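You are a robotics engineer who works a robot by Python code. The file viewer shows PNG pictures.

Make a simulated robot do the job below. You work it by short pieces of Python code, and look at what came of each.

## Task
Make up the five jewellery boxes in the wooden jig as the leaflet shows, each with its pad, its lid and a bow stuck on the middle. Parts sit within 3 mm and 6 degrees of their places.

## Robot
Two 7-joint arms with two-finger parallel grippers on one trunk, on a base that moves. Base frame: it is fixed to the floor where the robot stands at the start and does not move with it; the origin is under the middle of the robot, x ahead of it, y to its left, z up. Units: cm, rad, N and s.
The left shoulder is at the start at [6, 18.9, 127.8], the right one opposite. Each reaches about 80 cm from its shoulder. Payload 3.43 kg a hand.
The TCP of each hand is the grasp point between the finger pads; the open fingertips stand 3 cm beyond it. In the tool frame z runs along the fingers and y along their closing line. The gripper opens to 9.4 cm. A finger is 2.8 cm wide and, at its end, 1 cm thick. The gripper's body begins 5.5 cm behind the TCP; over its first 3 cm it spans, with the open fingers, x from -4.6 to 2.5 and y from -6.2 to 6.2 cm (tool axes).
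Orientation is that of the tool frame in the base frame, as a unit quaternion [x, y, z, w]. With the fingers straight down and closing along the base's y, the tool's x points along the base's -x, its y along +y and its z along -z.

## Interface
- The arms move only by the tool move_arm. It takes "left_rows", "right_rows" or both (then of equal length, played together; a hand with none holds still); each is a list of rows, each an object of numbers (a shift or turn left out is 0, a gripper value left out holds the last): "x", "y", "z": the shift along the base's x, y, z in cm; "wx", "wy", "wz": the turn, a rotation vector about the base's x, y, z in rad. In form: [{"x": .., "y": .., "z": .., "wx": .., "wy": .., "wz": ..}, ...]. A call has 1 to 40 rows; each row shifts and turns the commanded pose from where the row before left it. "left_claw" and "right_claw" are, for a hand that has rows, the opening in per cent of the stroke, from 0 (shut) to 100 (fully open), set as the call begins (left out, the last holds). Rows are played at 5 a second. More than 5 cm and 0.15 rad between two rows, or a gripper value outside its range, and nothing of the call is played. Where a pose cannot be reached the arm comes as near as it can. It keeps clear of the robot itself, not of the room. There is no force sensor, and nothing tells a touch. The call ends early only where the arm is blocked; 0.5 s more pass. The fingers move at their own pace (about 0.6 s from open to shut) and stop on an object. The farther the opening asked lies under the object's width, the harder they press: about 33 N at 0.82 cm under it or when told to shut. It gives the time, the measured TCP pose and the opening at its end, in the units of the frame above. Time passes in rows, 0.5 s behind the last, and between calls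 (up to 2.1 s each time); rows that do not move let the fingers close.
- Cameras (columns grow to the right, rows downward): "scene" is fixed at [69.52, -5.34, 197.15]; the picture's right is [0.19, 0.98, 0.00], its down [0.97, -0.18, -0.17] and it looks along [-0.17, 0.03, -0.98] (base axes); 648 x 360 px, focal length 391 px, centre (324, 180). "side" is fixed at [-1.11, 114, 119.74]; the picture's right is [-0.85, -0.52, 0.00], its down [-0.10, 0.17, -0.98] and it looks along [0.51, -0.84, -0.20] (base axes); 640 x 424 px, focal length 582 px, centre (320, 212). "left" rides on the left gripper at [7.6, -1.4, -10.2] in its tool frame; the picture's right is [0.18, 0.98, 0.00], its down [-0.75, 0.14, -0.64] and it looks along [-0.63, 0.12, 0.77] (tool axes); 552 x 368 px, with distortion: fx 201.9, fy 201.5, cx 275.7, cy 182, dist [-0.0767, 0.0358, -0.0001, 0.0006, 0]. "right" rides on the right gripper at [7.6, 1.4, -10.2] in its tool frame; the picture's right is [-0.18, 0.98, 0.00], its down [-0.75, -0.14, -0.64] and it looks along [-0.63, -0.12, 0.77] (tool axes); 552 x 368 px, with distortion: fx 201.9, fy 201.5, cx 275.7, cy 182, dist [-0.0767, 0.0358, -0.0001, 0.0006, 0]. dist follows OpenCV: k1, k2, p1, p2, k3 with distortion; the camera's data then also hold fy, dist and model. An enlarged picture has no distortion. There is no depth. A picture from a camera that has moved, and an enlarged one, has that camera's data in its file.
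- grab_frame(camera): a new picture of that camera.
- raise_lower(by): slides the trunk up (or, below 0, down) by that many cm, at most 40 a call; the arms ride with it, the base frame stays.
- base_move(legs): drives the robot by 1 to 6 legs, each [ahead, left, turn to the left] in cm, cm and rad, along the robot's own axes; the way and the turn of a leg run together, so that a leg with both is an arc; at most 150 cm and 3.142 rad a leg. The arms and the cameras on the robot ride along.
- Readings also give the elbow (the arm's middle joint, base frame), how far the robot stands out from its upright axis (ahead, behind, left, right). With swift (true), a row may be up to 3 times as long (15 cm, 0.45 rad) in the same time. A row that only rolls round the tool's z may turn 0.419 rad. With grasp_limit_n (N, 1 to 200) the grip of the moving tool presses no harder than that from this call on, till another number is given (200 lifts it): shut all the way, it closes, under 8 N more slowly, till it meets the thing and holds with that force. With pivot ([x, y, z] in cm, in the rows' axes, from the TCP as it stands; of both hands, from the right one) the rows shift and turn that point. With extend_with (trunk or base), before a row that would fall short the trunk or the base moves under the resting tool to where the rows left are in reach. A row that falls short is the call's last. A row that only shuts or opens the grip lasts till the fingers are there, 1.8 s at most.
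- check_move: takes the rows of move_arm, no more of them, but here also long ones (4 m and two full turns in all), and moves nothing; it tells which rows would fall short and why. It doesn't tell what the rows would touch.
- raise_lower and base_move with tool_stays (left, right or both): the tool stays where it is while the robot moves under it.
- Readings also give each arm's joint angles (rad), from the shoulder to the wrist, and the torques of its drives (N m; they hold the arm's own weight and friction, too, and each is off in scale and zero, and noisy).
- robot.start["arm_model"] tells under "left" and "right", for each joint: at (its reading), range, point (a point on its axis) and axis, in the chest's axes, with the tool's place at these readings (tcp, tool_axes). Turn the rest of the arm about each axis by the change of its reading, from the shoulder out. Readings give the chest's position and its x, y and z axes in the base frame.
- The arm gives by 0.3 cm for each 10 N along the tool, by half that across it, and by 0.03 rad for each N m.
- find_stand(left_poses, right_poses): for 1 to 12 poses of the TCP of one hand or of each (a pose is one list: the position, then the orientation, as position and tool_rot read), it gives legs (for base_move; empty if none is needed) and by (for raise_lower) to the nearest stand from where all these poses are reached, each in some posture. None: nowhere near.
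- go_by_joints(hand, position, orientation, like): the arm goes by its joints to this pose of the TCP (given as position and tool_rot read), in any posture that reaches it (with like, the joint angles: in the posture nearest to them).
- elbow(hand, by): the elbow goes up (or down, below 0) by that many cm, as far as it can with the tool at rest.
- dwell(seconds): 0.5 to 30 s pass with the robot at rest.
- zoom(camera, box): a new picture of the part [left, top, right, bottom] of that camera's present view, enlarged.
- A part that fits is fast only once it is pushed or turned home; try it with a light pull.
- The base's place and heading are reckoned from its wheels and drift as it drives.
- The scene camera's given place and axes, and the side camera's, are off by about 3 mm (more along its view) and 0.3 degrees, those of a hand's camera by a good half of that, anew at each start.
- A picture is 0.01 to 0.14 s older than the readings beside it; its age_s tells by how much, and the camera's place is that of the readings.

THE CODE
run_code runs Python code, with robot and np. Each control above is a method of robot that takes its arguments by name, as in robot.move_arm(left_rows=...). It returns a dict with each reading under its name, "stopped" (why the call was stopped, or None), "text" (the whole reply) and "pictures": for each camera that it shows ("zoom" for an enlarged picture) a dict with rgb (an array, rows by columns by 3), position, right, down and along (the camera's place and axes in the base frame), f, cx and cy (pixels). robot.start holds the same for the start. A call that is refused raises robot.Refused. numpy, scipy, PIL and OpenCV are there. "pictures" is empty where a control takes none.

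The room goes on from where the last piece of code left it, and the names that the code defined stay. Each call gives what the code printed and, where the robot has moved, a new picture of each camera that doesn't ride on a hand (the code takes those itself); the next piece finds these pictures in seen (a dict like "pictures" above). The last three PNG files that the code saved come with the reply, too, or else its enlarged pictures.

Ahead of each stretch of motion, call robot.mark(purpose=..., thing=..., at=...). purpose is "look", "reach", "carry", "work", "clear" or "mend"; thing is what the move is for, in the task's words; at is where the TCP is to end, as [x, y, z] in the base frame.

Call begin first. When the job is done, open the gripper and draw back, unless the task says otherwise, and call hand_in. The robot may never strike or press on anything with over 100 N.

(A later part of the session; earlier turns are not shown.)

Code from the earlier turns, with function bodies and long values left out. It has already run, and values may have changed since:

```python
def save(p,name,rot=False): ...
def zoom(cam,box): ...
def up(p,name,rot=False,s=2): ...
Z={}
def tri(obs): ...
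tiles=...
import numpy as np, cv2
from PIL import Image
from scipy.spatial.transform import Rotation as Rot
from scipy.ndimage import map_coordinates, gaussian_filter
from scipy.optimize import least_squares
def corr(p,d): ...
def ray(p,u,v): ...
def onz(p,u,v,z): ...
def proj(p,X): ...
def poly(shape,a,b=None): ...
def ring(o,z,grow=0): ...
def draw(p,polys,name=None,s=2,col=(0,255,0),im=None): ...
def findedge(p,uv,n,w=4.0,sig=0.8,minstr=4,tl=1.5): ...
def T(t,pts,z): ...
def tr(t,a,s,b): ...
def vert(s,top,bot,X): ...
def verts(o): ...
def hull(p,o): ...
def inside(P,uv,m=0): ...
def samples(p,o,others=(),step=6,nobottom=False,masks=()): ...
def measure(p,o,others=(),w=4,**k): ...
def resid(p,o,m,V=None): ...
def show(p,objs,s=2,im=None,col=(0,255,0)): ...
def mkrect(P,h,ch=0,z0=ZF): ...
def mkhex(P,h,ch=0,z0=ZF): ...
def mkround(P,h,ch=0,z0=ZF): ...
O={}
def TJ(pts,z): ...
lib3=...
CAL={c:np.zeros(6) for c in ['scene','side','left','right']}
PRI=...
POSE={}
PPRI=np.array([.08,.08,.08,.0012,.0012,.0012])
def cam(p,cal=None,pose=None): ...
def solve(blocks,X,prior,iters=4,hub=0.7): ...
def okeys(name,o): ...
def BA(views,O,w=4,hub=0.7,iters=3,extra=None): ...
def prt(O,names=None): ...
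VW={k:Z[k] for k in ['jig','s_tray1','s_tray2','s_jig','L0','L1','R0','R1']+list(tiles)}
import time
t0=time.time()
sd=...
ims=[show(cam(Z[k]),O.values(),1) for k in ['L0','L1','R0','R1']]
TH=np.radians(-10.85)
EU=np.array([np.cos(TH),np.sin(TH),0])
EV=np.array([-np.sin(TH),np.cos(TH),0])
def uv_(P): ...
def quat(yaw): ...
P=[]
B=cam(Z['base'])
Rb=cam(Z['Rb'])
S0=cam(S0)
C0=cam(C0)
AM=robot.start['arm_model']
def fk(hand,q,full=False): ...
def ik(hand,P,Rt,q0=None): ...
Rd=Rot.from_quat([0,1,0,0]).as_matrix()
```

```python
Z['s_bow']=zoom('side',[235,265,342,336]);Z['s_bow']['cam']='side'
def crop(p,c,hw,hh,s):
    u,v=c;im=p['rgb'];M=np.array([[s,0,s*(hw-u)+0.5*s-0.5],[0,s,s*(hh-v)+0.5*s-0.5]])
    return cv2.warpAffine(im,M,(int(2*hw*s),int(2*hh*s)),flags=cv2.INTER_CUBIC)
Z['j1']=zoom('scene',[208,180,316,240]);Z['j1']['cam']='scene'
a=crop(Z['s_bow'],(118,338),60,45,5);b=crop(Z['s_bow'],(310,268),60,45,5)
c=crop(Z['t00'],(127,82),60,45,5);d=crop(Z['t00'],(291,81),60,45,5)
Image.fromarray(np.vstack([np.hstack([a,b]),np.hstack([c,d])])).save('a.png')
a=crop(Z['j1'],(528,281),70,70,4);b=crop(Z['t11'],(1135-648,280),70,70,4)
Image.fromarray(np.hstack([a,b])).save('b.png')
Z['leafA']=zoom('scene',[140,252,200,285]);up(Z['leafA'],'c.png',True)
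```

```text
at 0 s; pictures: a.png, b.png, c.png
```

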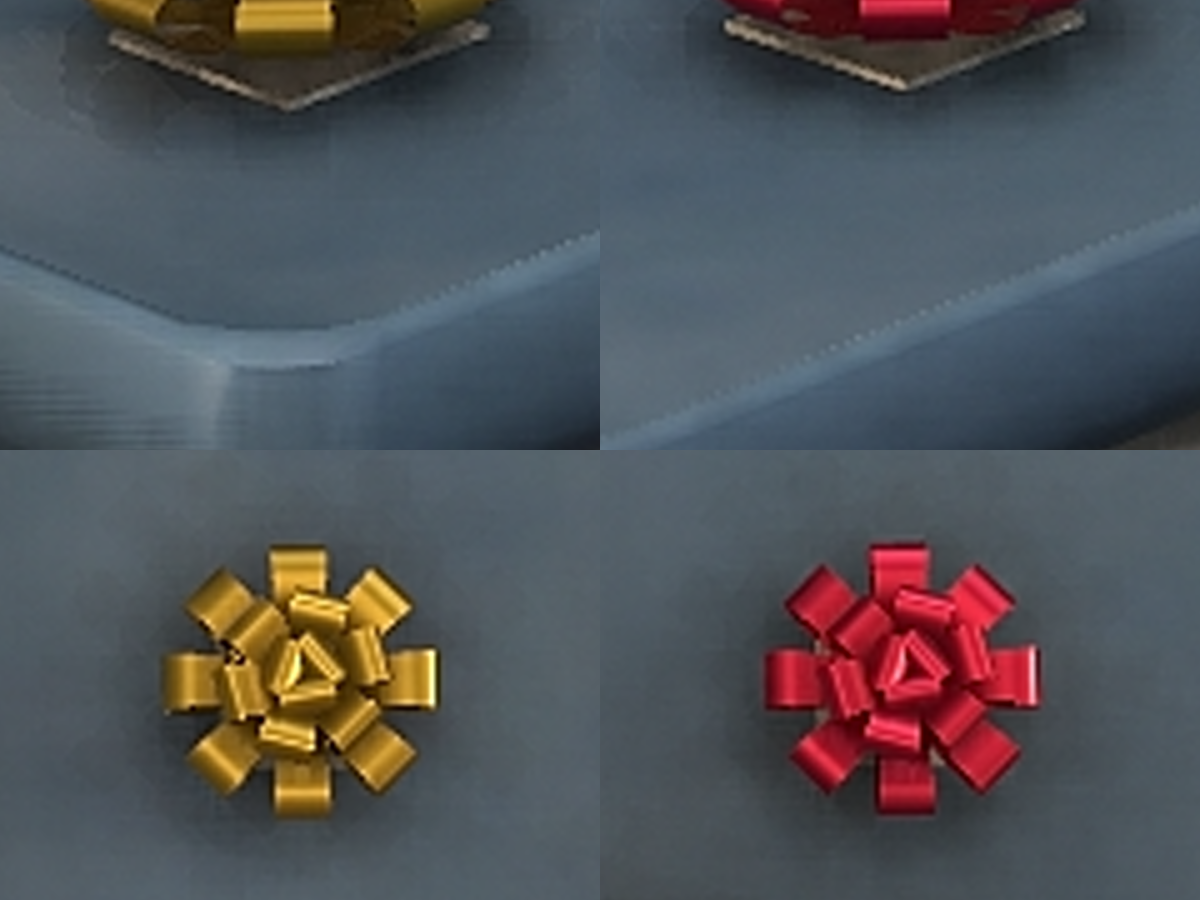

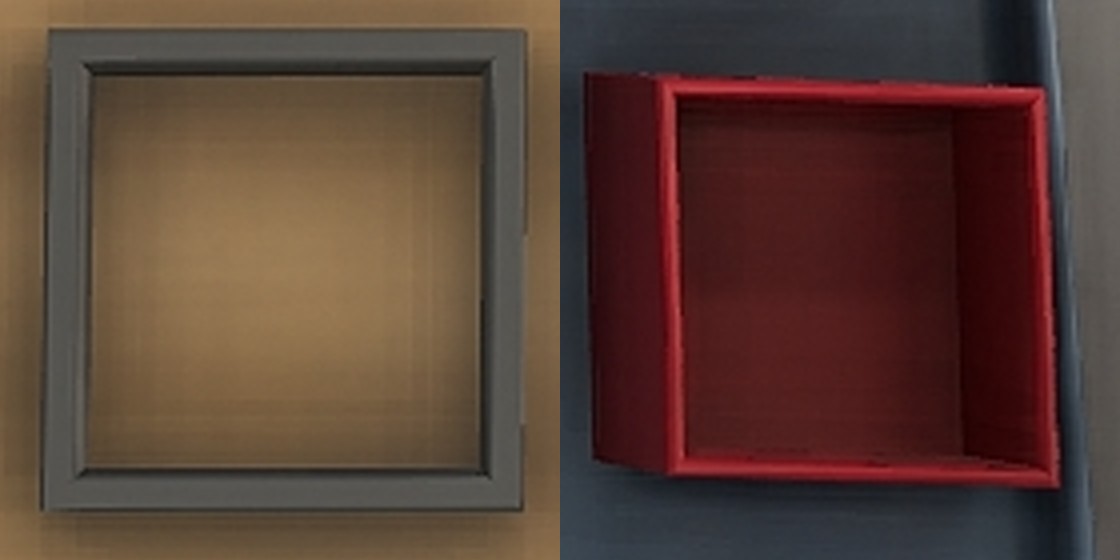

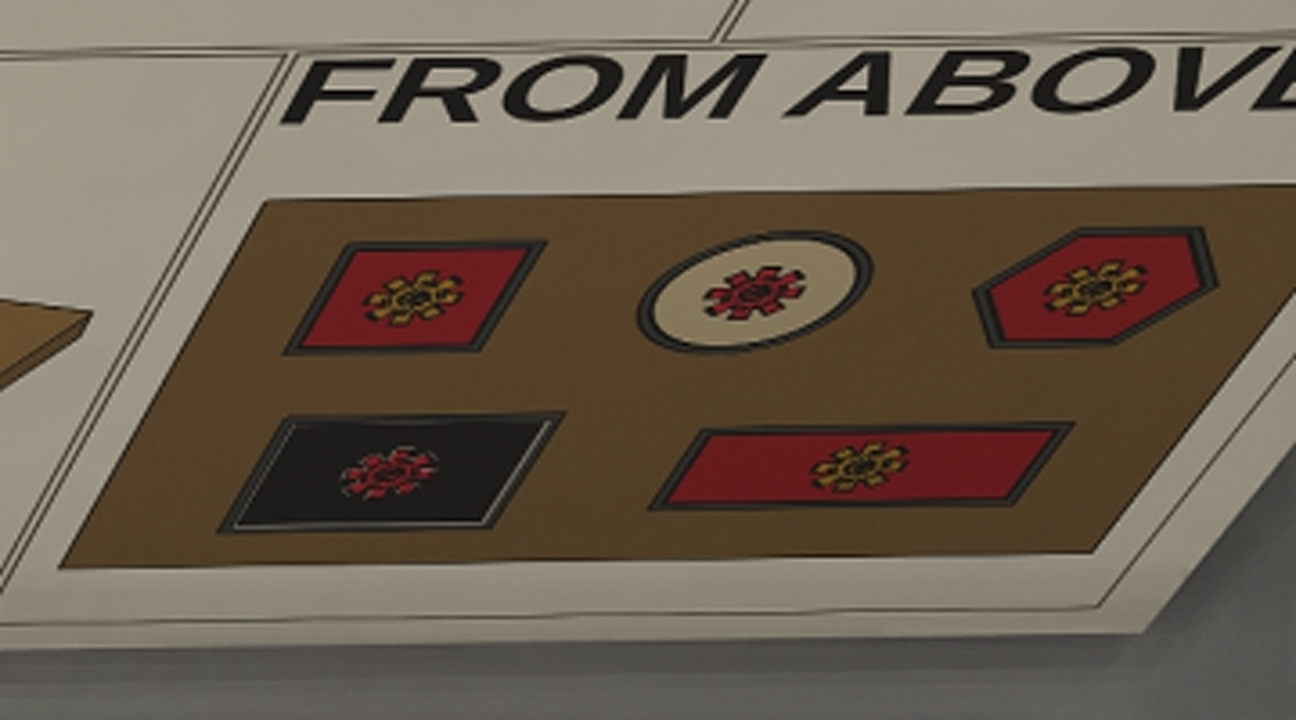

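```python
SH=['long','rect','hex','round','sq']
DD={'lid':.49,'pad':-.60,'nest':1.15}
def sizes(X,prior,blocks):
    for t in DD: X[(t,'d')]=DD[t];prior[(t,'d')]=(DD[t],.05)
    def tie(k1,k2,kd=None,s=.005):
        if k1 in X and k2 in X:
            blocks.append(([k1,k2]+([kd] if kd else []),lambda X:np.array([(X[k1]-X[k2]-(X[kd] if kd else 0))]),1/s**2))
    for s in SH:
        for t in DD:
            for k in 'ab': tie((t+'_'+s,k),('box_'+s,k),(t,'d'))
        for t in ('box','lid','pad'):
            if s!='sq': tie((t+'_'+s,'h'),(t+'_sq','h'))
    tie(('box_sq','a'),('box_sq','b'))
for s in SH:
    for t in DD:
        for k in 'ab':
            if k in O['box_'+s]: O[t+'_'+s][k]=O['box_'+s][k]+DD[t]
O['lid_long']['x']-=.06;O['lid_long']['y']+=.03;O['lid_round']['x']-=.03;O['lid_round']['y']-=.03
VW['j1']=Z['j1'];VW['s_bow']=Z['s_bow']
for w,hub in [(4,1.5),(3,1),(3,.7),(2.5,.5)]:
    sd,per,X=BA(VW,O,w,hub,2,sizes)
print(per,{t:X[(t,'d')] for t in DD});prt(O)
def bowfit(p,X0,z,red):
    q=cam(p);c=proj(q,[X0[0],X0[1],z])[0];s=q['f']/((np.array([X0[0],X0[1],z])-q['position'])@q['along'])
    im=cv2.resize(p['rgb'],None,fx=4,fy=4,interpolation=cv2.INTER_CUBIC).astype(float)
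    m=(im[...,0]-im[...,2]>15)
    yy,xx=np.mgrid[:m.shape[0],:m.shape[1]];m&=np.hypot((xx+.5)/4-c[0],(yy+.5)/4-c[1])<1.65*s
    W=np.array([onz(q,(x+.5)/4,(y+.5)/4,z)[:2] for x,y in cv2.convexHull(np.c_[xx[m],yy[m]].astype(np.int32))[:,0]])
    (a,b),r=cv2.minEnclosingCircle(W.astype(np.float32));return a,b,r
BOW=[]
for i,(t,u,v) in enumerate([('t00',127,82),('t00',291,81),('t00',456,80),('t01',242,78),('t01',407,77)]):
    X0=onz(cam(Z[t]),u,v,81.15);a,b,r=bowfit(Z[t],X0,81.15,i%2);BOW.append([a,b]);print(i,a,b,r,uv_([a,b]))
q=cam(Z['s_bow']);
for i in (4,3,2):
    print([ (z,proj(q,[BOW[i][0],BOW[i][1],80.61+z])[0]) for z in (0,.5,1,1.5)])
im=draw(q,[ring(dict(shape='round',x=b[0],y=b[1],yaw=0,a=d),80.61+z) for b in BOW for z,d in ((.55,2.7),(1.4,1.0))]+[ring(dict(shape='rect',x=b[0],y=b[1],yaw=TH,a=1.6,b=1.6),80.66) for b in BOW],'a.png',2)
Image.fromarray(show(cam(Z['s_tray2']),O.values(),2)).save('b.png')
```

```text
{'jig': 0.26, 's_tray1': 0.28, 's_tray2': 0.19, 's_jig': 0.17, 'L0': 0.28, 'L1': 0.17, 'R0': 0.34, 'R1': 0.66, 't00': 0.34, 't01': 0.28, 't10': 0.24, 't11': 0.25, 't20': 0.21, 't21': 0.19, 'j1': 0.26, 's_bow': 0.36} {'lid': np.float64(0.4318894960275387), 'pad': np.float64(-0.6090953831563641), 'nest': np.float64(1.1303943340945533)}
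lid_sq      x 60.45 y 1.20 yaw 76.2 a 5.03 b 5.04 z0 80.67 h 1.46 ch 0.00
box_rect    x 60.79 y 9.48 yaw -27.9 a 5.28 b 7.17 z0 80.67 h 2.73 ch 0.00
lid_long    x 64.83 y 23.71 yaw -37.6 a 3.79 b 10.30 z0 80.67 h 1.47 ch 0.00
pad_rect    x 65.97 y 34.10 yaw -31.1 a 4.67 b 6.56 z0 80.67 h 2.07 ch 0.12
pad_sq      x 67.75 y 8.22 yaw -80.1 a 3.99 b 4.00 z0 80.67 h 2.08 ch 0.12
lid_round   x 73.05 y 16.29 yaw 0.0 a 5.63 b 0.00 z0 80.67 h 1.46 ch 0.00
lid_hex     x 74.69 y 3.19 yaw 7.9 a 5.43 b 0.00 z0 80.67 h 1.46 ch 0.00
box_hex     x 78.29 y 25.16 yaw 26.3 a 5.00 b 0.00 z0 80.67 h 2.74 ch 0.00
box_round   x 75.39 y 33.86 yaw 0.0 a 5.20 b 0.00 z0 80.67 h 2.74 ch 0.00
box_sq      x 82.16 y 33.57 yaw -12.6 a 4.60 b 4.60 z0 80.67 h 2.73 ch 0.00
pad_long    x 85.46 y -2.25 yaw -84.5 a 2.76 b 9.25 z0 80.67 h 2.08 ch 0.12
box_long    x 84.42 y 9.56 yaw 2.8 a 3.37 b 9.86 z0 80.67 h 2.73 ch 0.00
pad_hex     x 91.78 y 14.32 yaw -5.1 a 4.39 b 0.00 z0 80.67 h 2.08 ch 0.12
lid_rect    x 88.96 y 25.50 yaw -87.9 a 5.71 b 7.60 z0 80.67 h 1.46 ch 0.00
pad_round   x 94.99 y 31.46 yaw 0.0 a 4.59 b 0.00 z0 80.67 h 2.07 ch 0.12
nest_long   x 49.05 y -26.69 yaw -10.8 a 4.50 b 10.99 z0 82.24 h 0.74 ch 0.00
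nest_rect   x 51.75 y -12.63 yaw -10.9 a 6.41 b 8.30 z0 82.24 h 0.74 ch 0.00
nest_sq     x 61.67 y -11.98 yaw -10.9 a 5.73 b 5.73 z0 82.24 h 0.74 ch 0.00
nest_hex    x 57.87 y -31.63 yaw -10.8 a 6.13 b 0.00 z0 82.24 h 0.74 ch 0.00
nest_round  x 59.78 y -21.86 yaw 0.0 a 6.33 b 0.00 z0 82.24 h 0.74 ch 0.00
0 53.55064392089844 3.655113458633423 1.4174314737319946 [51.91 13.67]
1 55.051551818847656 11.718072891235352 1.420941710472107 [51.86 21.87]
2 56.523860931396484 19.787799835205078 1.4230444431304932 [51.79 30.07]
3 58.027076721191406 27.866897583007812 1.4213358163833618 [51.74 38.29]
4 59.511260986328125 35.93527603149414 1.4219484329223633 [51.68 46.5 ]
[(0, array([117.17, 301.41])), (0.5, array([116.84, 285.63])), (1, array([116.5 , 269.82])), (1.5, array([116.16, 253.98]))]
[(0, array([310.55, 229.02])), (0.5, array([310.41, 214.04])), (1, array([310.26, 199.03])), (1.5, array([310.12, 183.99]))]
[(0, array([484.55, 164.14])), (0.5, array([484.57, 149.88])), (1, array([484.59, 135.59])), (1.5, array([484.61, 121.28]))]
at 0 s; pictures: a.png, b.png
```

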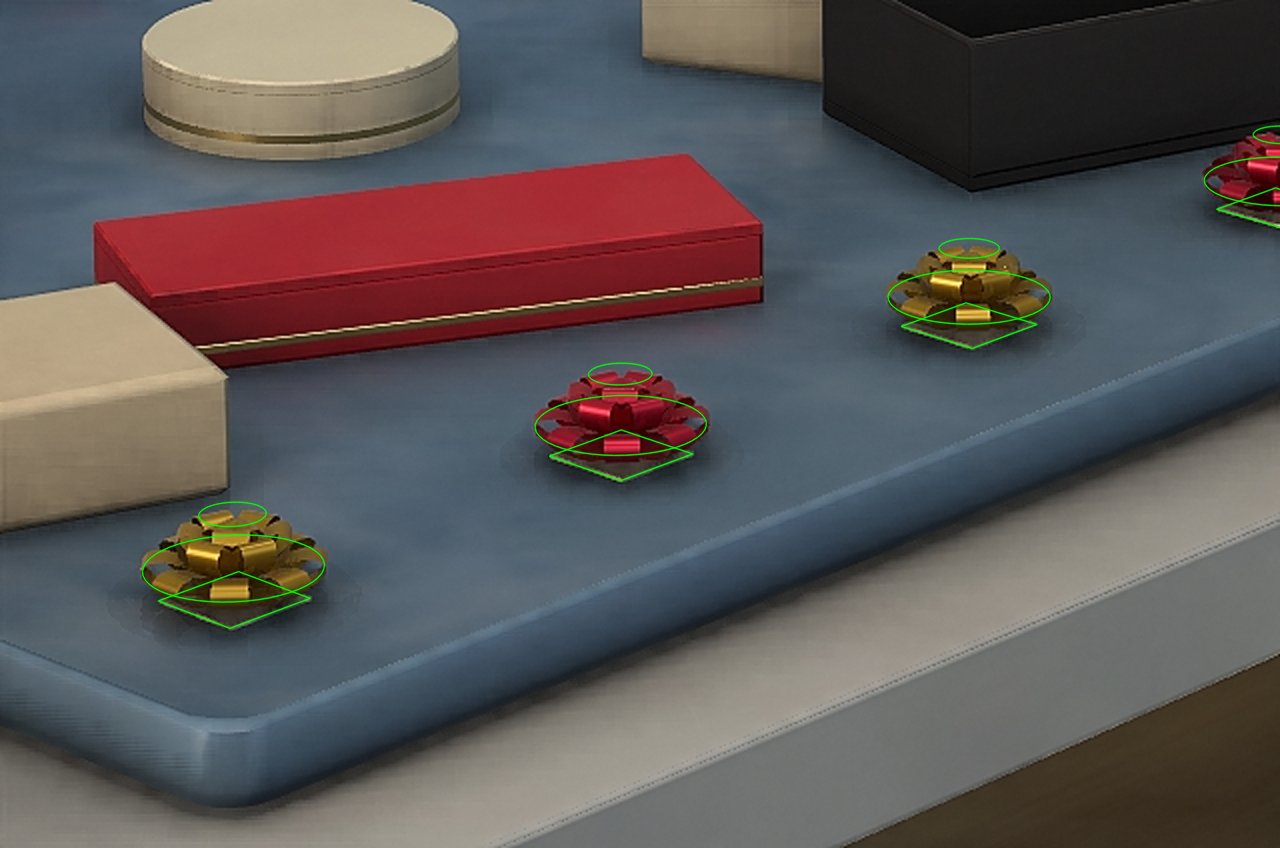

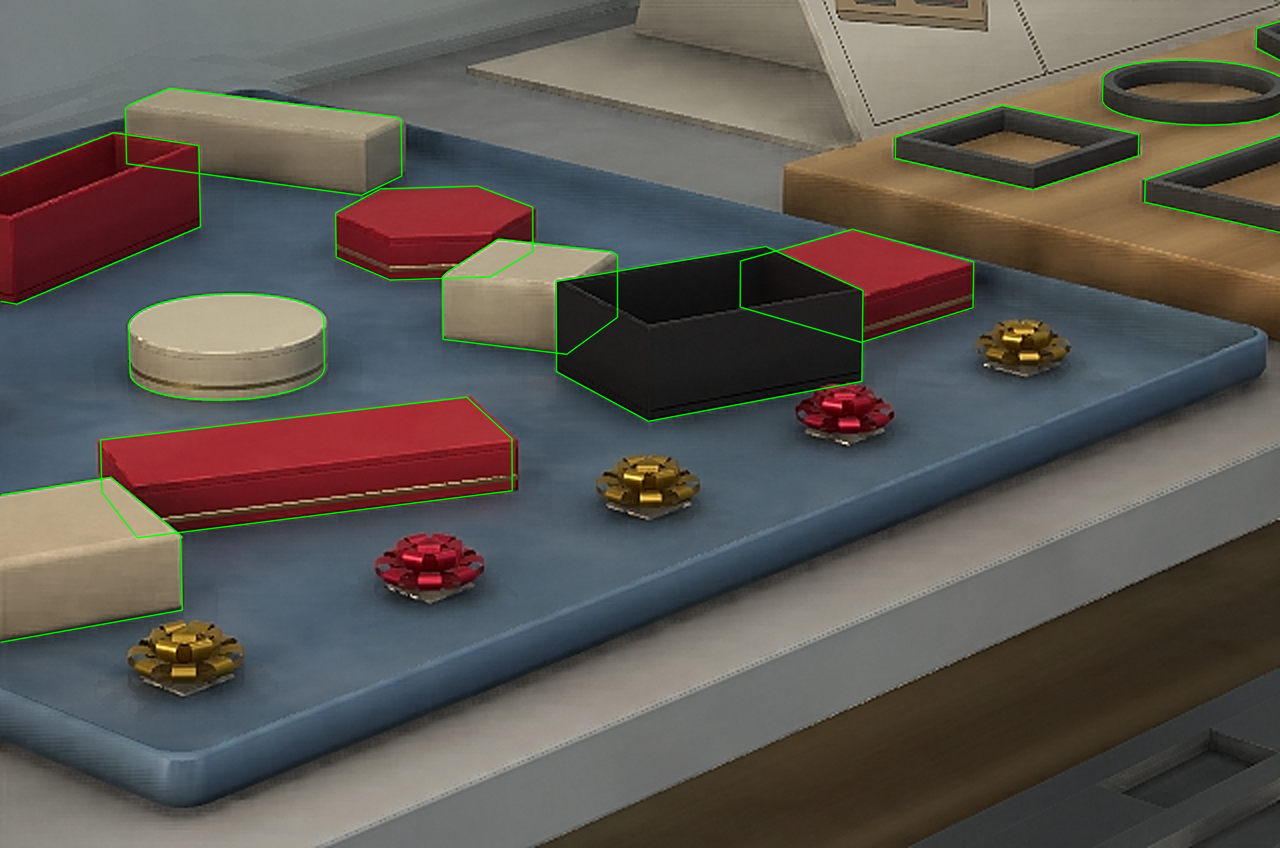

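```python
def R2(a): return np.array([[np.cos(a),-np.sin(a)],[np.sin(a),np.cos(a)]])
HD=TH-np.radians(82)
sh=37.8*EU[:2]+27.8*EV[:2];BC=sh-R2(HD)@[6,18.9];print('centre',BC,uv_(BC),HD)
def leg(p0,h0,p1,h1):
    d=R2(-h0)@(np.array(p1)-p0);f=h1-h0
    M=np.array([[np.sin(f),-(1-np.cos(f))],[1-np.cos(f),np.sin(f)]])/f if abs(f)>1e-6 else np.eye(2)
    return list(np.linalg.solve(M,d))+[f]
def sim(p0,h0,L,n=20):
    out=[];p=np.array(p0,float);h=h0
    for i in range(n):
        p=p+R2(h+L[2]/n/2)@np.array(L[:2])/n;h+=L[2]/n
        C=np.array([[24.5,20.5],[24.5,-20.5],[-23,20.5],[-23,-20.5]])@R2(h).T+p
        hand=R2(h)@[48.3,32.9]+p
        out.append([(C@EU[:2]).max(),np.linalg.norm(C-[-17.4,61.9],axis=1).min(),*uv_(hand)])
    return np.array(out)
for back in (0,4,6):
    L=leg([0,0],0,BC-back*EU[:2],HD);s=sim([0,0],0,L);print(back,np.round(L,2),s[:,0].max(),s[-1,0],s[:,1].min(),s[:,2].max())
print(s)
```

```text
centre [23.78 27.12] [18.25 31.11] -1.620538210476735
0 [-3.64 40.18 -1.62] 41.96412434088212 41.96412434088212 20.179175880992698 62.54074945230165
4 [-7.28 37.57 -1.62] 37.9630299046079 37.9630299046079 17.792317065836155 59.837476182924505
6 [-9.1  36.27 -1.62] 35.962482686470786 35.962482686470786 16.600087784646906 58.542372747101545
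[[ 25.85  38.01  43.74  39.66]
 [ 23.75  34.37  46.09  37.71]
 [ 23.84  30.92  48.27  35.58]
 [ 25.02  27.76  50.27  33.29]
 [ 26.18  25.03  52.08  30.83]
 [ 27.3   22.89  53.69  28.24]
 [ 28.38  21.55  55.08  25.53]
 [ 29.42  21.17  56.25  22.72]
 [ 30.39  21.79  57.18  19.81]
 [ 31.31  23.34  57.88  16.85]
 [ 32.15  25.63  58.33  13.83]
 [ 32.93  28.48  58.54  10.79]
 [ 33.62  30.23  58.5    7.74]
 [ 34.23  26.37  58.22   4.71]
 [ 34.75  22.82  57.69   1.71]
 [ 35.19  19.81  56.92  -1.24]
 [ 35.53  17.62  55.92  -4.12]
 [ 35.77  16.6   54.68  -6.9 ]
 [ 35.91  16.97  53.22  -9.58]
 [ 35.96  18.65  51.55 -12.13]]
at 0 s; pictures: none, as the robot has not moved
```

```python
L=leg([0,0],0,BC-0.2*EU[:2],HD)
o=O['box_long']
robot.mark(purpose='reach',thing='long red box',at=[o['x'],o['y'],o['z0']+4.3])
r=robot.base_move(legs=[[float(a) for a in L]]);print(r['text'])
```

```text
t: 4.4
left_position: [55.57, -21.28, 108.82]
left_tool_rot: [0.716, 0.698, 0.0, 0.0]
left_finger_gap: 9.42
left_joint angles: [0.319, 0.686, 0.168, 1.587, 0.0, 0.702, -0.321]
left_joint torques: [-0.65, -12.51, -7.28, -2.63, -0.01, -0.14, 0.24]
left_elbow: [49.96, -1.98, 147.55]
right_position: [11.35, -4.89, 114.35]
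right_tool_rot: [0.716, 0.698, 0.0, -0.001]
right_finger_gap: 9.41
right_joint angles: [-0.258, 0.105, 0.311, 2.204, -0.002, 0.522, 0.258]
right_joint torques: [-0.25, -8.06, -6.13, -2.88, 0.02, -0.03, 0.01]
right_elbow: [7.55, 11.15, 156.59]
trunk travel left (down, up): [-85.0, 14.0]
robot x, y, heading: [24.25, 27.87, -1.595]
stands out: [53.5, 24.5, 39.1, 26.9]
chest position: [23.94, 27.6, 127.64]
chest axes: [[-0.0262, -0.9997, -0.0018], [0.9997, -0.0262, -0.0002], [0.0002, -0.0018, 1.0]]
cut short: leg 1
at 4 s; pictures: scene, side
```

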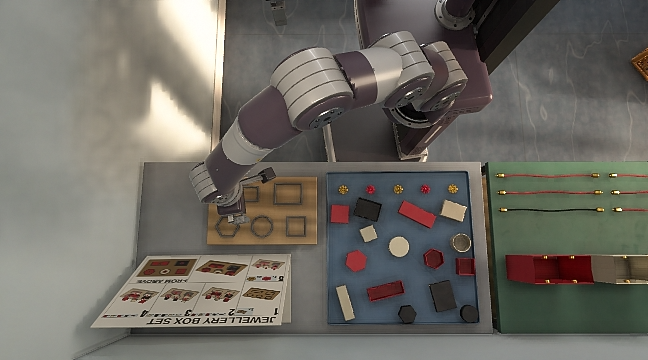

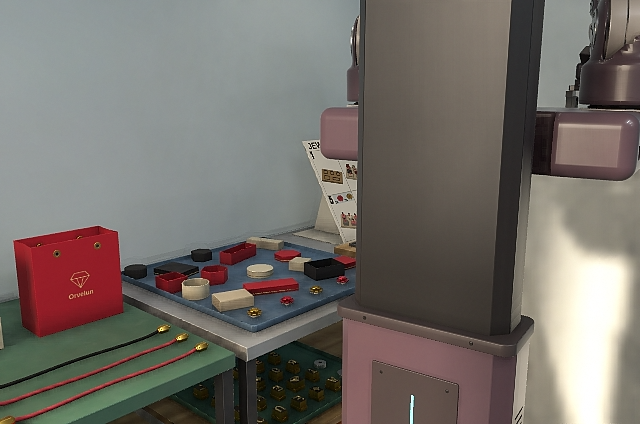

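```python
print(r['stopped'],[k for k in r.keys()])
Z['t11b']=zoom('scene',tiles['t11']);Z['t11b']['cam']='scene'
q=cam(Z['t11b'])
for n in ['box_sq','box_hex','box_round']:
    m=measure(q,O[n],O.values(),w=3);print(n,np.median(np.abs(resid(q,O[n],m))))
Z['b2']=zoom('scene',[310,40,520,180]);up(Z['b2'],'a.png')
p=robot.grab_frame(camera='left')['pictures']['left'];up(p,'b.png')
p=robot.grab_frame(camera='right')['pictures']['right'];up(p,'c.png')
```

```text
None ['stopped', 'text', 't', 'left_position', 'left_tool_rot', 'left_finger_gap', 'left_joint angles', 'left_joint torques', 'left_elbow', 'right_position', 'right_tool_rot', 'right_finger_gap', 'right_joint angles', 'right_joint torques', 'right_elbow', 'trunk travel left (down, up)', 'robot x, y, heading', 'stands out', 'chest position', 'chest axes', 'cut short', 'pictures']
box_sq 0.30366973578929674
box_hex 0.09493726491926732
box_round 0.20613620802758748
at 4 s; pictures: a.png, b.png, c.png
```

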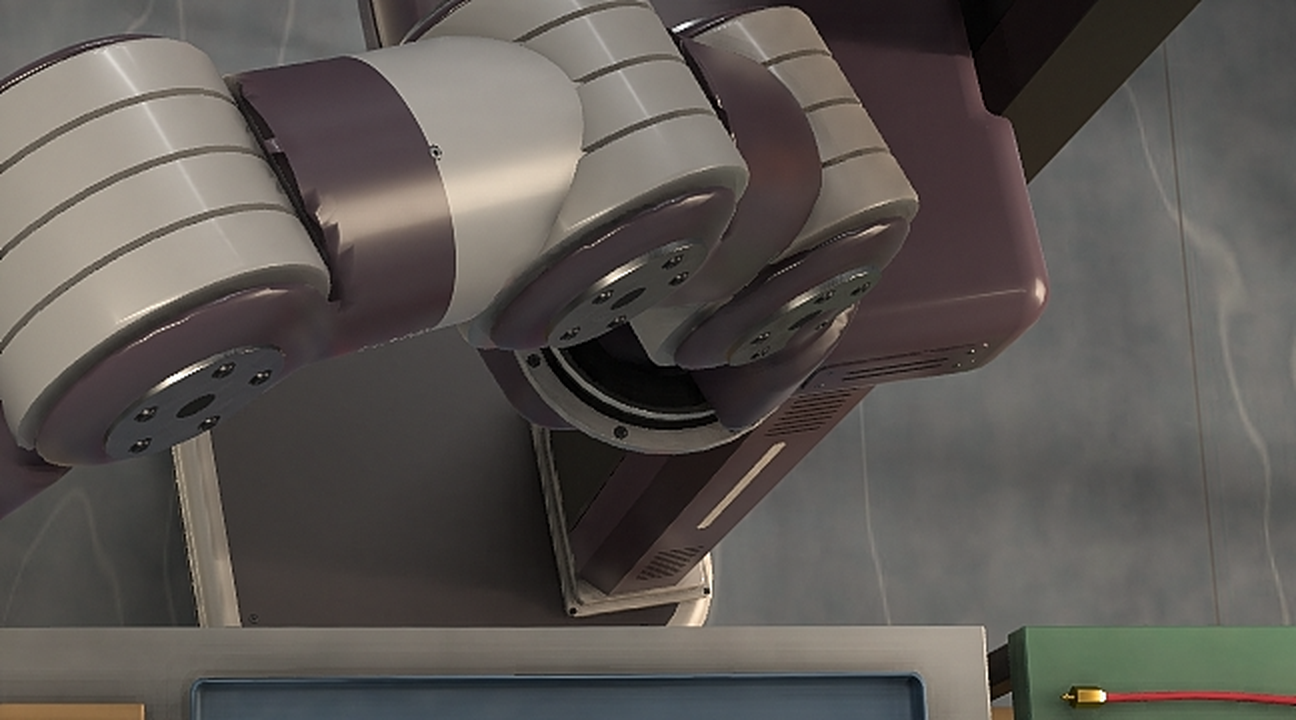

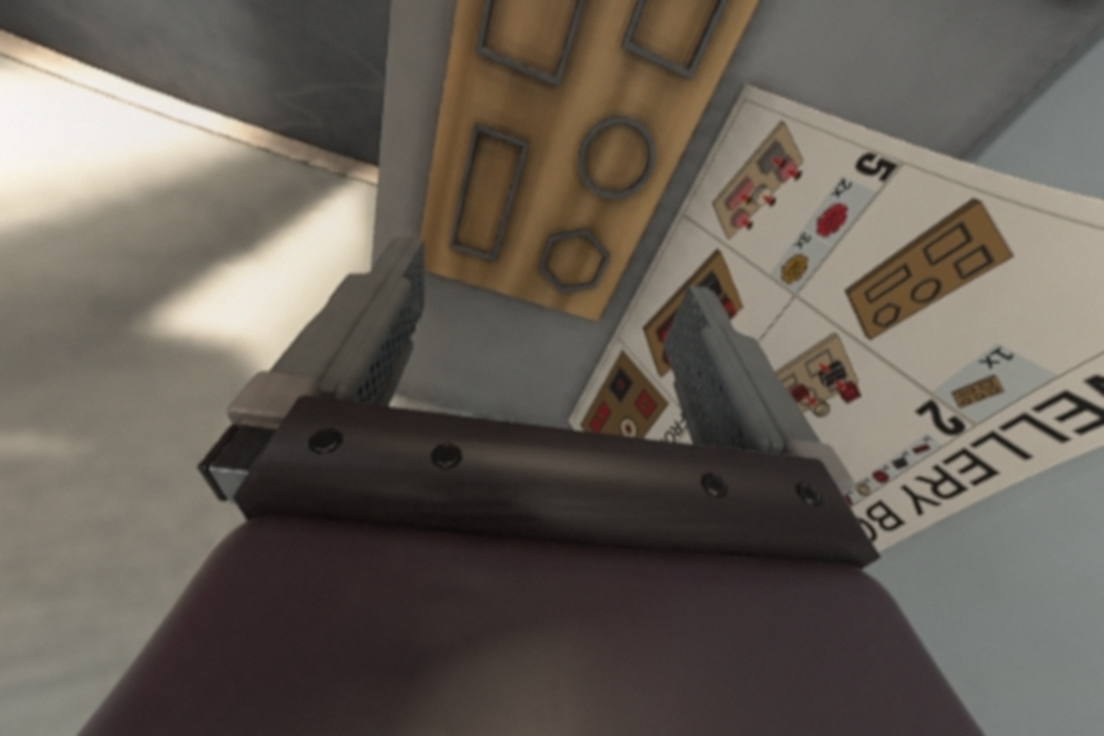

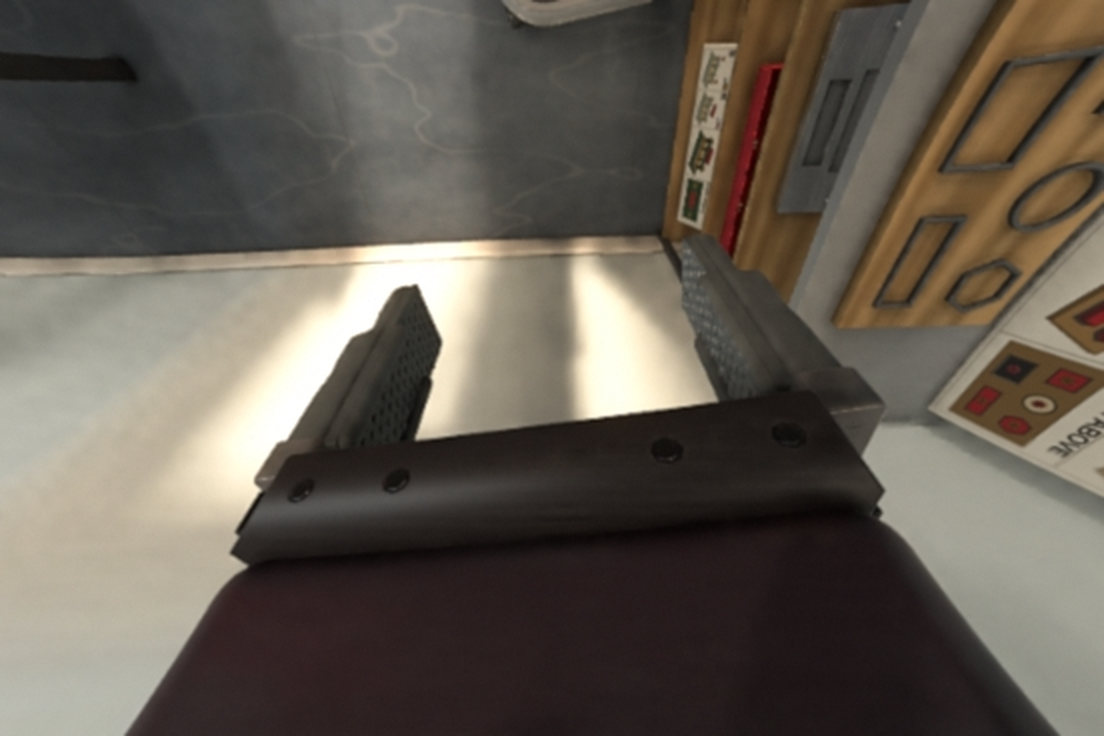

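```python
lib4=r'''
G={0:np.zeros(3),1:np.zeros(3)}      # reading frame -> true frame, per stand: shift x,y and turn about GC
GC=np.array([65.,5.,0])
def toW(P,g): return Rot.from_euler('z',g[2]).apply(np.asarray(P,float)-GC)+GC+[g[0],g[1],0]
def toR(P,g): return Rot.from_euler('z',-g[2]).apply(np.asarray(P,float)-GC-[g[0],g[1],0])+GC
def drift(q,g):
    if not np.any(g): return q
    c,s=np.cos(g[2]),np.sin(g[2]);R=np.array([[c,-s,0],[s,c,0],[0,0,1]]);q=dict(q)
    q['position']=R@(q['position']-GC)+GC+[g[0],g[1],0]
    for k in ('right','down','along'): q[k]=R@q[k]
    return q
def cam(p,cal=None,pose=None):
    d=CAL[p['cam']] if cal is None else cal
    if pose is None: pose=POSE.get(p.get('pose'),np.zeros(6))
    q=drift(corr(p,d+pose),G[p.get('stand',0)])
    if 'fl' not in p: p['fl']=np.stack([gaussian_filter(np.sqrt(p['rgb'][...,k].astype(np.float32)*128),0.8) for k in range(3)])
    q['fl']=p['fl']
    return q
def BA(views,O,w=4,hub=0.7,iters=3,extra=None,fixed=()):
    X={};prior={};blocks=[];info=[]
    for c in CAL:
        for i in range(6): X[(c,i)]=CAL[c][i];prior[(c,i)]=(0,PRI[c][i])
    for s in G:
        if s>0:
            for i in range(3): X[('G',s,i)]=G[s][i];prior[('G',s,i)]=(0,[3,3,.05][i])
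    for vn,p in views.items():
        pk=p.get('pose');st=p.get('stand',0)
        if pk is not None:
            POSE.setdefault(pk,np.zeros(6))
            for i in range(6): X[(pk,i)]=POSE[pk][i];prior[(pk,i)]=(0,p.get('ppri',PPRI)[i])
        q=cam(p);names=p.get('objs',list(O));oth=[O[n] for n in names]
        for name in names:
            if name in p.get('skip',()): continue
            o=O[name];m=measure(q,o,oth,w=w*p.get('wf',1),nobottom=p.get('nobottom',False))
            if m is None: continue
            km=okeys(name,o)
            for k,kk in km.items():
                if kk not in X: X[kk]=float(o[k]);prior[kk]=(float(o[k]),.5)
            def fn(X,p=p,o=o,m=m,km=km,pk=pk,st=st):
                cal=np.array([X[(p['cam'],i)] for i in range(6)])
                pose=np.array([X[(pk,i)] for i in range(6)]) if pk is not None else np.zeros(6)
                oo=dict(o);oo.update({k:X[kk] for k,kk in km.items()})
                q=corr(p,cal+pose)
                if st: q=drift(q,np.array([X[('G',st,i)] for i in range(3)]))
                return resid(q,oo,m)
            ks=[(p['cam'],i) for i in range(6)]+([(pk,i) for i in range(6)] if pk is not None else [])+list(km.values())+([('G',st,i) for i in range(3)] if st else [])
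            blocks.append((ks,fn,min(1,12/len(m[0]))/0.5**2));info.append((vn,name))
    if extra: extra(X,prior,blocks)
    for k in fixed: prior[k]=(X[k],1e-4)
    sd,rs=solve(blocks,X,prior,iters,hub)
    for c in CAL: CAL[c]=np.array([X[(c,i)] for i in range(6)])
    for s in G:
        if s>0: G[s]=np.array([X[('G',s,i)] for i in range(3)])
    for pk in POSE:
        if (pk,0) in X: POSE[pk]=np.array([X[(pk,i)] for i in range(6)])
    for name,o in O.items():
        for k,kk in okeys(name,o).items():
            if kk in X: o[k]=X[kk]
    per={}
    for (vn,name),r in zip(info,rs): per.setdefault(vn,[]).append(r)
    return sd,{vn:round(float(np.median(np.abs(np.concatenate(v)))),2) for vn,v in per.items()},X
'''
open('lib4.py','w').write(lib4);exec(lib4)
STAND=1
def hz(camn,box,pose,**k):
    p=zoom(camn,box);p.update(cam=camn,pose=pose,stand=STAND,**k);return p
NESTS=['nest_'+s for s in SH]
Z['L2']=hz('left',[185,0,410,150],'pL1',objs=NESTS);Z['R2']=hz('right',[402,10,552,165],'pR1',objs=NESTS)
print(Z['R2']['f'],Z['L2']['f'])
Image.fromarray(np.hstack([show(cam(Z[k]),[O[n] for n in NESTS],1) for k in ['L2','R2']])).save('a.png')
R_=r
def camtool(p,r,h):
    R=Rot.from_quat(r[h+'_tool_rot']);return R.inv().apply(p['position']-np.array(r[h+'_position'])),R.inv().apply(p['along']),R.inv().apply(p['right'])
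np.set_printoptions(precision=4)
print(camtool(Z['L2'],r,'left'));print(camtool(Z['L0'],robot.start,'left'));print(camtool(Z['R2'],r,'right'));print(camtool(Z['R0'],robot.start,'right'))
print(repr(r['left_position']),repr(r['left_tool_rot']),repr(Z['L2']['position']))
```

```text
463.5 475.4
(array([  7.567 ,  -1.3931, -10.27  ]), array([-0.6298,  0.1168,  0.7678]), array([0.1827, 0.9832, 0.0002]))
(array([  7.631 ,  -1.42  , -10.4748]), array([-0.6323,  0.1174,  0.7658]), array([0.1836, 0.983 , 0.0009]))
(array([  7.5809,   1.323 , -10.3213]), array([-0.6301, -0.1181,  0.7675]), array([-0.1842,  0.9829,  0.    ]))
(array([  7.6174,   1.2852, -10.23  ]), array([-0.6307, -0.1206,  0.7666]), array([-0.1871,  0.9823,  0.0005]))
[55.57, -21.28, 108.82] [0.716, 0.698, 0.0, 0.0] array([ 54.37, -13.68, 119.09])
at 4 s; pictures: a.png
```

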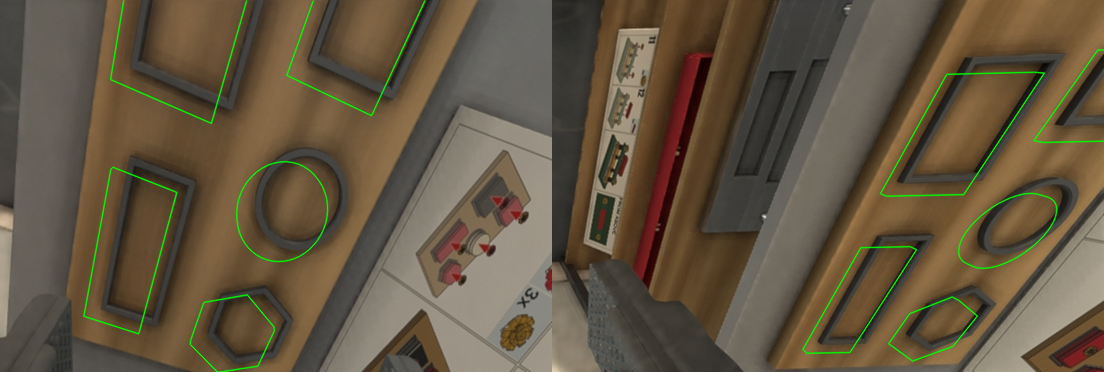

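```python
q=cam(Z['L2']);o=O['nest_round'];Pm=onz(q,301,198,82.9);print(Pm,o['x'],o['y'])
G[1][:2]=np.array([o['x'],o['y']])-Pm[:2]
Z['L2']['masks']=[[(0,290),(75,290),(75,368),(0,368)]]
VW['L2']=Z['L2']
for w,hub in [(6,3),(4,1.5),(3,.7)]: sd,per,X=BA(VW,O,w,hub,2,sizes)
print(per,G)
VW['R2']=Z['R2']
Image.fromarray(np.hstack([show(cam(Z[k]),[O[n] for n in NESTS],1) for k in ['L2','R2']])).save('b.png')
for w,hub in [(5,2),(4,1),(3,.7),(2.5,.5)]: sd,per,X=BA(VW,O,w,hub,2,sizes)
print(per,G,CAL,POSE)
Image.fromarray(np.hstack([show(cam(Z[k]),[O[n] for n in NESTS],1) for k in ['L2','R2']])).save('a.png')
Rc=np.array(r['chest axes']).T;shw=toW(np.array(r['chest position'])+Rc@[5.8,18.8,0],G[1]);print('shoulder',uv_(shw),'base',uv_(toW([*r['robot x, y, heading'][:2],0],G[1])),np.degrees(r['robot x, y, heading'][2]+G[1][2]-TH))
for k,o in list(O.items()):
    d=uv_([o['x'],o['y']])-uv_(shw);print(k,round(np.linalg.norm(d),1),round(np.degrees(np.arctan2(d[1],d[0]))))
for b in BOW:
    d=uv_(b)-uv_(shw);print(round(np.linalg.norm(d),1),round(np.degrees(np.arctan2(d[1],d[0]))))
```

```text
[ 60.8163 -20.5751  82.9   ] 59.77846427134091 -21.85686272297662
{'jig': 0.24, 's_tray1': 0.3, 's_tray2': 0.22, 's_jig': 0.18, 'L0': 0.41, 'L1': 0.19, 'R0': 0.38, 'R1': 0.62, 't00': 0.38, 't01': 0.36, 't10': 0.33, 't11': 0.29, 't20': 0.36, 't21': 0.2, 'j1': 0.27, 's_bow': 0.61, 'L2': 0.84} {0: array([0., 0., 0.]), 1: array([-1.1703, -1.2483, -0.0033])}
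{'jig': 0.31, 's_tray1': 0.28, 's_tray2': 0.19, 's_jig': 0.17, 'L0': 0.31, 'L1': 0.16, 'R0': 0.3, 'R1': 0.6, 't00': 0.3, 't01': 0.3, 't10': 0.21, 't11': 0.26, 't20': 0.2, 't21': 0.18, 'j1': 0.33, 's_bow': 0.38, 'L2': 0.38, 'R2': 0.15} {0: array([0., 0., 0.]), 1: array([-0.8271, -1.2954, -0.0178])} {'scene': array([-0.0189,  0.1314,  0.1847,  0.0015,  0.0015,  0.0042]), 'side': array([ 0.1541,  0.0338, -0.0698, -0.0009,  0.0026, -0.002 ]), 'left': array([-0.0293,  0.0961, -0.014 , -0.0014, -0.0011, -0.0006]), 'right': array([ 0.0227, -0.0874, -0.0741, -0.0002,  0.0039,  0.0001])} {'pL0': array([ 0.0274, -0.089 ,  0.0369,  0.0007, -0.0001, -0.    ]), 'pR0': array([-0.0013,  0.0253,  0.0419, -0.0005, -0.0001,  0.0003]), 'pL1': array([-0.0385,  0.1254, -0.0392, -0.001 , -0.0002, -0.0001]), 'pR1': array([ 0.0099, -0.0584, -0.0538,  0.0004,  0.001 , -0.0003])}
shoulder [37.4553 27.9603] base [18.2719 31.2947] -81.55598067999915
lid_sq 26.6 -35
box_rect 21.7 -19
lid_long 23.0 19
pad_rect 27.5 41
pad_sq 28.4 -14
lid_round 31.2 3
lid_hex 36.9 -17
box_hex 36.5 18
box_round 35.9 33
box_sq 42.2 29
pad_long 48.9 -17
box_long 43.7 -3
pad_hex 50.1 4
lid_rect 47.2 17
pad_round 54.0 23
nest_long 47.6 -71
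nest_rect 34.4 -63
nest_sq 37.8 -48
nest_hex 54.3 -62
nest_round 45.8 -56
20.3 -45
15.6 -23
14.5 8
17.6 36
23.4 52
at 4 s; pictures: b.png, a.png
```

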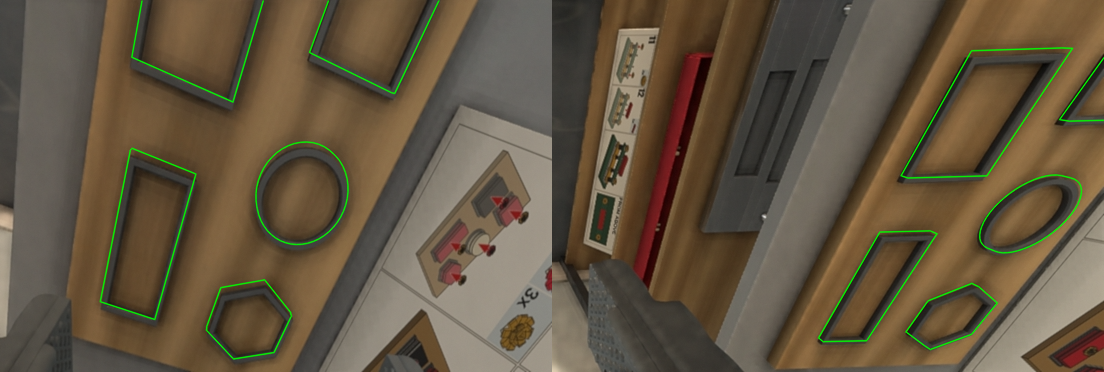

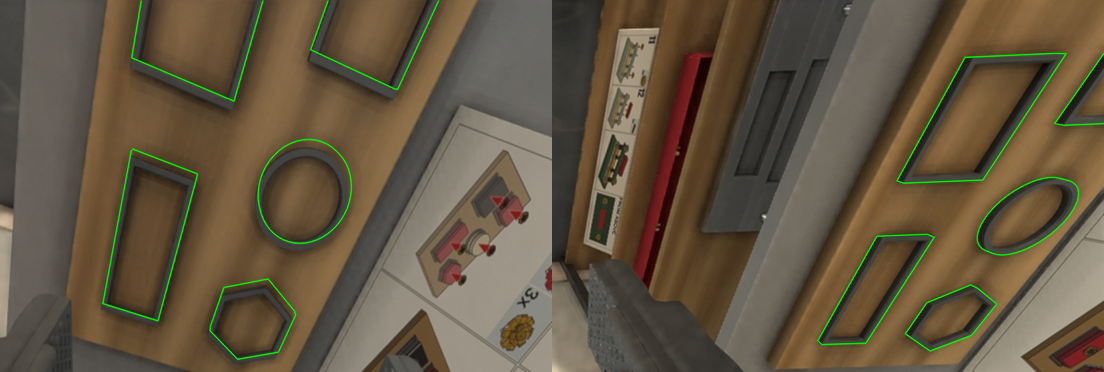

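```python
lib5=r'''
FEAT={('red','tray'):[.75,-.1,-.65],('cream','tray'):[.85,.35,-.3],('black','tray'):[-.2,-.6,-.77],('nest','wood'):[-.85,-.35,.35],
      ('red','wood'):[.35,-.9,-.15],('cream','wood'):[0,.45,.9],('black','wood'):[-.8,-.55,-.25]}
def prep(p):
    if 'f2' not in p: p['f2']=np.stack([gaussian_filter(p['rgb'][...,k].astype(np.float32),0.7) for k in range(3)])
    return p['f2']
def cam(p,cal=None,pose=None):
    d=CAL[p['cam']] if cal is None else cal
    if pose is None: pose=POSE.get(p.get('pose'),np.zeros(6))
    prep(p)
    return drift(corr(p,d+pose),G[p.get('stand',0)])
def findedge(p,uv,n,w=4.0,feat=None,minstr=2.5,tl=1.5):
    F=prep(p);t=np.arange(-w-0.75,w+0.76,0.25);T=np.stack([-n[:,1],n[:,0]],1);prof=0
    for a in (-tl,0,tl):
        pts=uv[:,None,:]+t[None,:,None]*n[:,None,:]+a*T[:,None,:]-0.5
        prof=prof+np.stack([map_coordinates(F[k],[pts[...,1],pts[...,0]],order=1,mode='nearest') for k in range(3)],-1)/3
    d=prof[:,:-6]-prof[:,6:];tt=t[3:-3]
    g=np.linalg.norm(d,axis=-1) if feat is None else np.maximum(0,(d@np.atleast_2d(feat).T).max(-1))
    i=np.argmax(g*np.exp(-0.3*(tt/w)**2),1);ok=(i>1)&(i<len(tt)-2);i=np.clip(i,2,len(tt)-3);r=np.arange(len(uv))
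    g0,g1,g2=g[r,i-2],g[r,i],g[r,i+2];den=g0-2*g1+g2
    off=tt[i]+np.clip(0.25*(g0-g2)/np.where(den<-1e-6,den,-1e-6),-.5,.5)
    H,W=p['rgb'].shape[:2]
    ok&=(g1>minstr)&(uv[:,0]>w+2)&(uv[:,0]<W-w-2)&(uv[:,1]>w+2)&(uv[:,1]<H-w-2)
    return off,ok,g1
def measure(p,o,others=(),w=4,feat='auto',**k):
    s=samples(p,o,others,**k)
    if s is None: return None
    if isinstance(feat,str): feat=FEAT.get((o['col'],o['bg']))
    I,Jx,F,N,u=s;off,ok,g=findedge(p,u,N,w,feat)
    if ok.sum()<3: return None
    return I[ok],Jx[ok],F[ok],N[ok],(u+off[:,None]*N)[ok]
'''
open('lib5.py','w').write(lib5);exec(lib5)
COL={'long':('red','cream','red'),'rect':('black','cream','black'),'hex':('red','black','red'),'round':('cream','black','cream'),'sq':('red','cream','red')}
for s in SH:
    for t,c in zip(('box','pad','lid'),COL[s]): O[t+'_'+s].update(col=c,bg='tray')
    O['nest_'+s].update(col='nest',bg='wood')
for w,hub in [(7,4),(6,3),(5,2),(4,1),(3,.7),(2.5,.5)]: sd,per,X=BA(VW,O,w,hub,2,sizes)
print(per,G,CAL,POSE,{t:X[(t,'d')] for t in DD});prt(O)
Image.fromarray(np.hstack([show(cam(Z[k]),[O[n] for n in NESTS],1) for k in ['L2','R2']])).save('a.png')
Image.fromarray(show(cam(Z['s_tray2']),O.values(),2)).save('b.png')
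```

```text
{'jig': 0.12, 's_tray1': 0.2, 's_tray2': 0.2, 's_jig': 0.15, 'L0': 0.2, 'L1': 0.12, 'R0': 0.12, 'R1': 0.28, 't00': 0.3, 't01': 0.47, 't10': 0.17, 't11': 0.19, 't20': 0.2, 't21': 0.14, 'j1': 0.18, 's_bow': 0.56, 'L2': 0.43, 'R2': 0.11} {0: array([0., 0., 0.]), 1: array([-0.7155, -1.0015, -0.0147])} {'scene': array([ 0.0136, -0.0816,  0.079 , -0.0017,  0.0004,  0.0051]), 'side': array([ 0.2241,  0.0595, -0.2307, -0.0014,  0.0016, -0.0022]), 'left': array([-0.0524,  0.01  ,  0.058 , -0.0022, -0.0005, -0.0005]), 'right': array([ 0.0575,  0.0408, -0.0066,  0.    ,  0.001 ,  0.0007])} {'pL0': array([-0.0339, -0.0333,  0.0471,  0.0001, -0.0003, -0.0002]), 'pR0': array([ 0.0368, -0.0029,  0.0179,  0.0003, -0.0003, -0.0004]), 'pL1': array([ 0.0141,  0.0371, -0.0379, -0.0006,  0.0002,  0.0001]), 'pR1': array([-0.015 ,  0.0184, -0.019 , -0.0003,  0.0005,  0.0005])} {'lid': np.float64(0.4852095532445689), 'pad': np.float64(-0.6085819491133293), 'nest': np.float64(1.2426903090976595)}
lid_sq      x 60.58 y 1.11 yaw 75.8 a 5.10 b 5.10 z0 80.49 h 1.41 ch 0.00
box_rect    x 60.88 y 9.41 yaw -28.0 a 5.27 b 7.21 z0 80.49 h 2.73 ch 0.00
lid_long    x 64.93 y 23.58 yaw -37.3 a 3.85 b 10.49 z0 80.49 h 1.42 ch 0.00
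pad_rect    x 66.09 y 34.07 yaw -30.6 a 4.66 b 6.60 z0 80.49 h 2.05 ch 0.11
pad_sq      x 67.88 y 8.15 yaw -80.0 a 4.00 b 4.01 z0 80.49 h 2.05 ch 0.11
lid_round   x 73.20 y 16.20 yaw 0.0 a 5.69 b 0.00 z0 80.49 h 1.41 ch 0.00
lid_hex     x 74.83 y 3.06 yaw 7.9 a 5.50 b 0.00 z0 80.49 h 1.41 ch 0.00
box_hex     x 78.44 y 25.12 yaw 26.3 a 5.01 b 0.00 z0 80.49 h 2.73 ch 0.00
box_round   x 75.54 y 33.84 yaw 0.0 a 5.20 b 0.00 z0 80.49 h 2.73 ch 0.00
box_sq      x 82.33 y 33.55 yaw -12.7 a 4.61 b 4.61 z0 80.49 h 2.73 ch 0.00
pad_long    x 85.57 y -2.35 yaw -84.5 a 2.76 b 9.40 z0 80.49 h 2.05 ch 0.11
box_long    x 84.58 y 9.56 yaw 2.8 a 3.37 b 10.01 z0 80.49 h 2.74 ch 0.00
pad_hex     x 91.98 y 14.26 yaw -5.2 a 4.41 b 0.00 z0 80.49 h 2.05 ch 0.11
lid_rect    x 89.20 y 25.46 yaw -87.9 a 5.75 b 7.70 z0 80.49 h 1.41 ch 0.00
pad_round   x 95.19 y 31.44 yaw 0.0 a 4.59 b 0.00 z0 80.49 h 2.05 ch 0.11
nest_long   x 49.17 y -26.82 yaw -10.9 a 4.62 b 11.25 z0 82.06 h 0.68 ch 0.00
nest_rect   x 51.88 y -12.77 yaw -10.9 a 6.51 b 8.46 z0 82.06 h 0.68 ch 0.00
nest_sq     x 61.80 y -12.14 yaw -11.0 a 5.85 b 5.85 z0 82.06 h 0.68 ch 0.00
nest_hex    x 58.00 y -31.80 yaw -11.0 a 6.25 b 0.00 z0 82.06 h 0.68 ch 0.00
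nest_round  x 59.90 y -21.96 yaw 0.0 a 6.44 b 0.00 z0 82.06 h 0.68 ch 0.00
at 4 s; pictures: a.png, b.png
```

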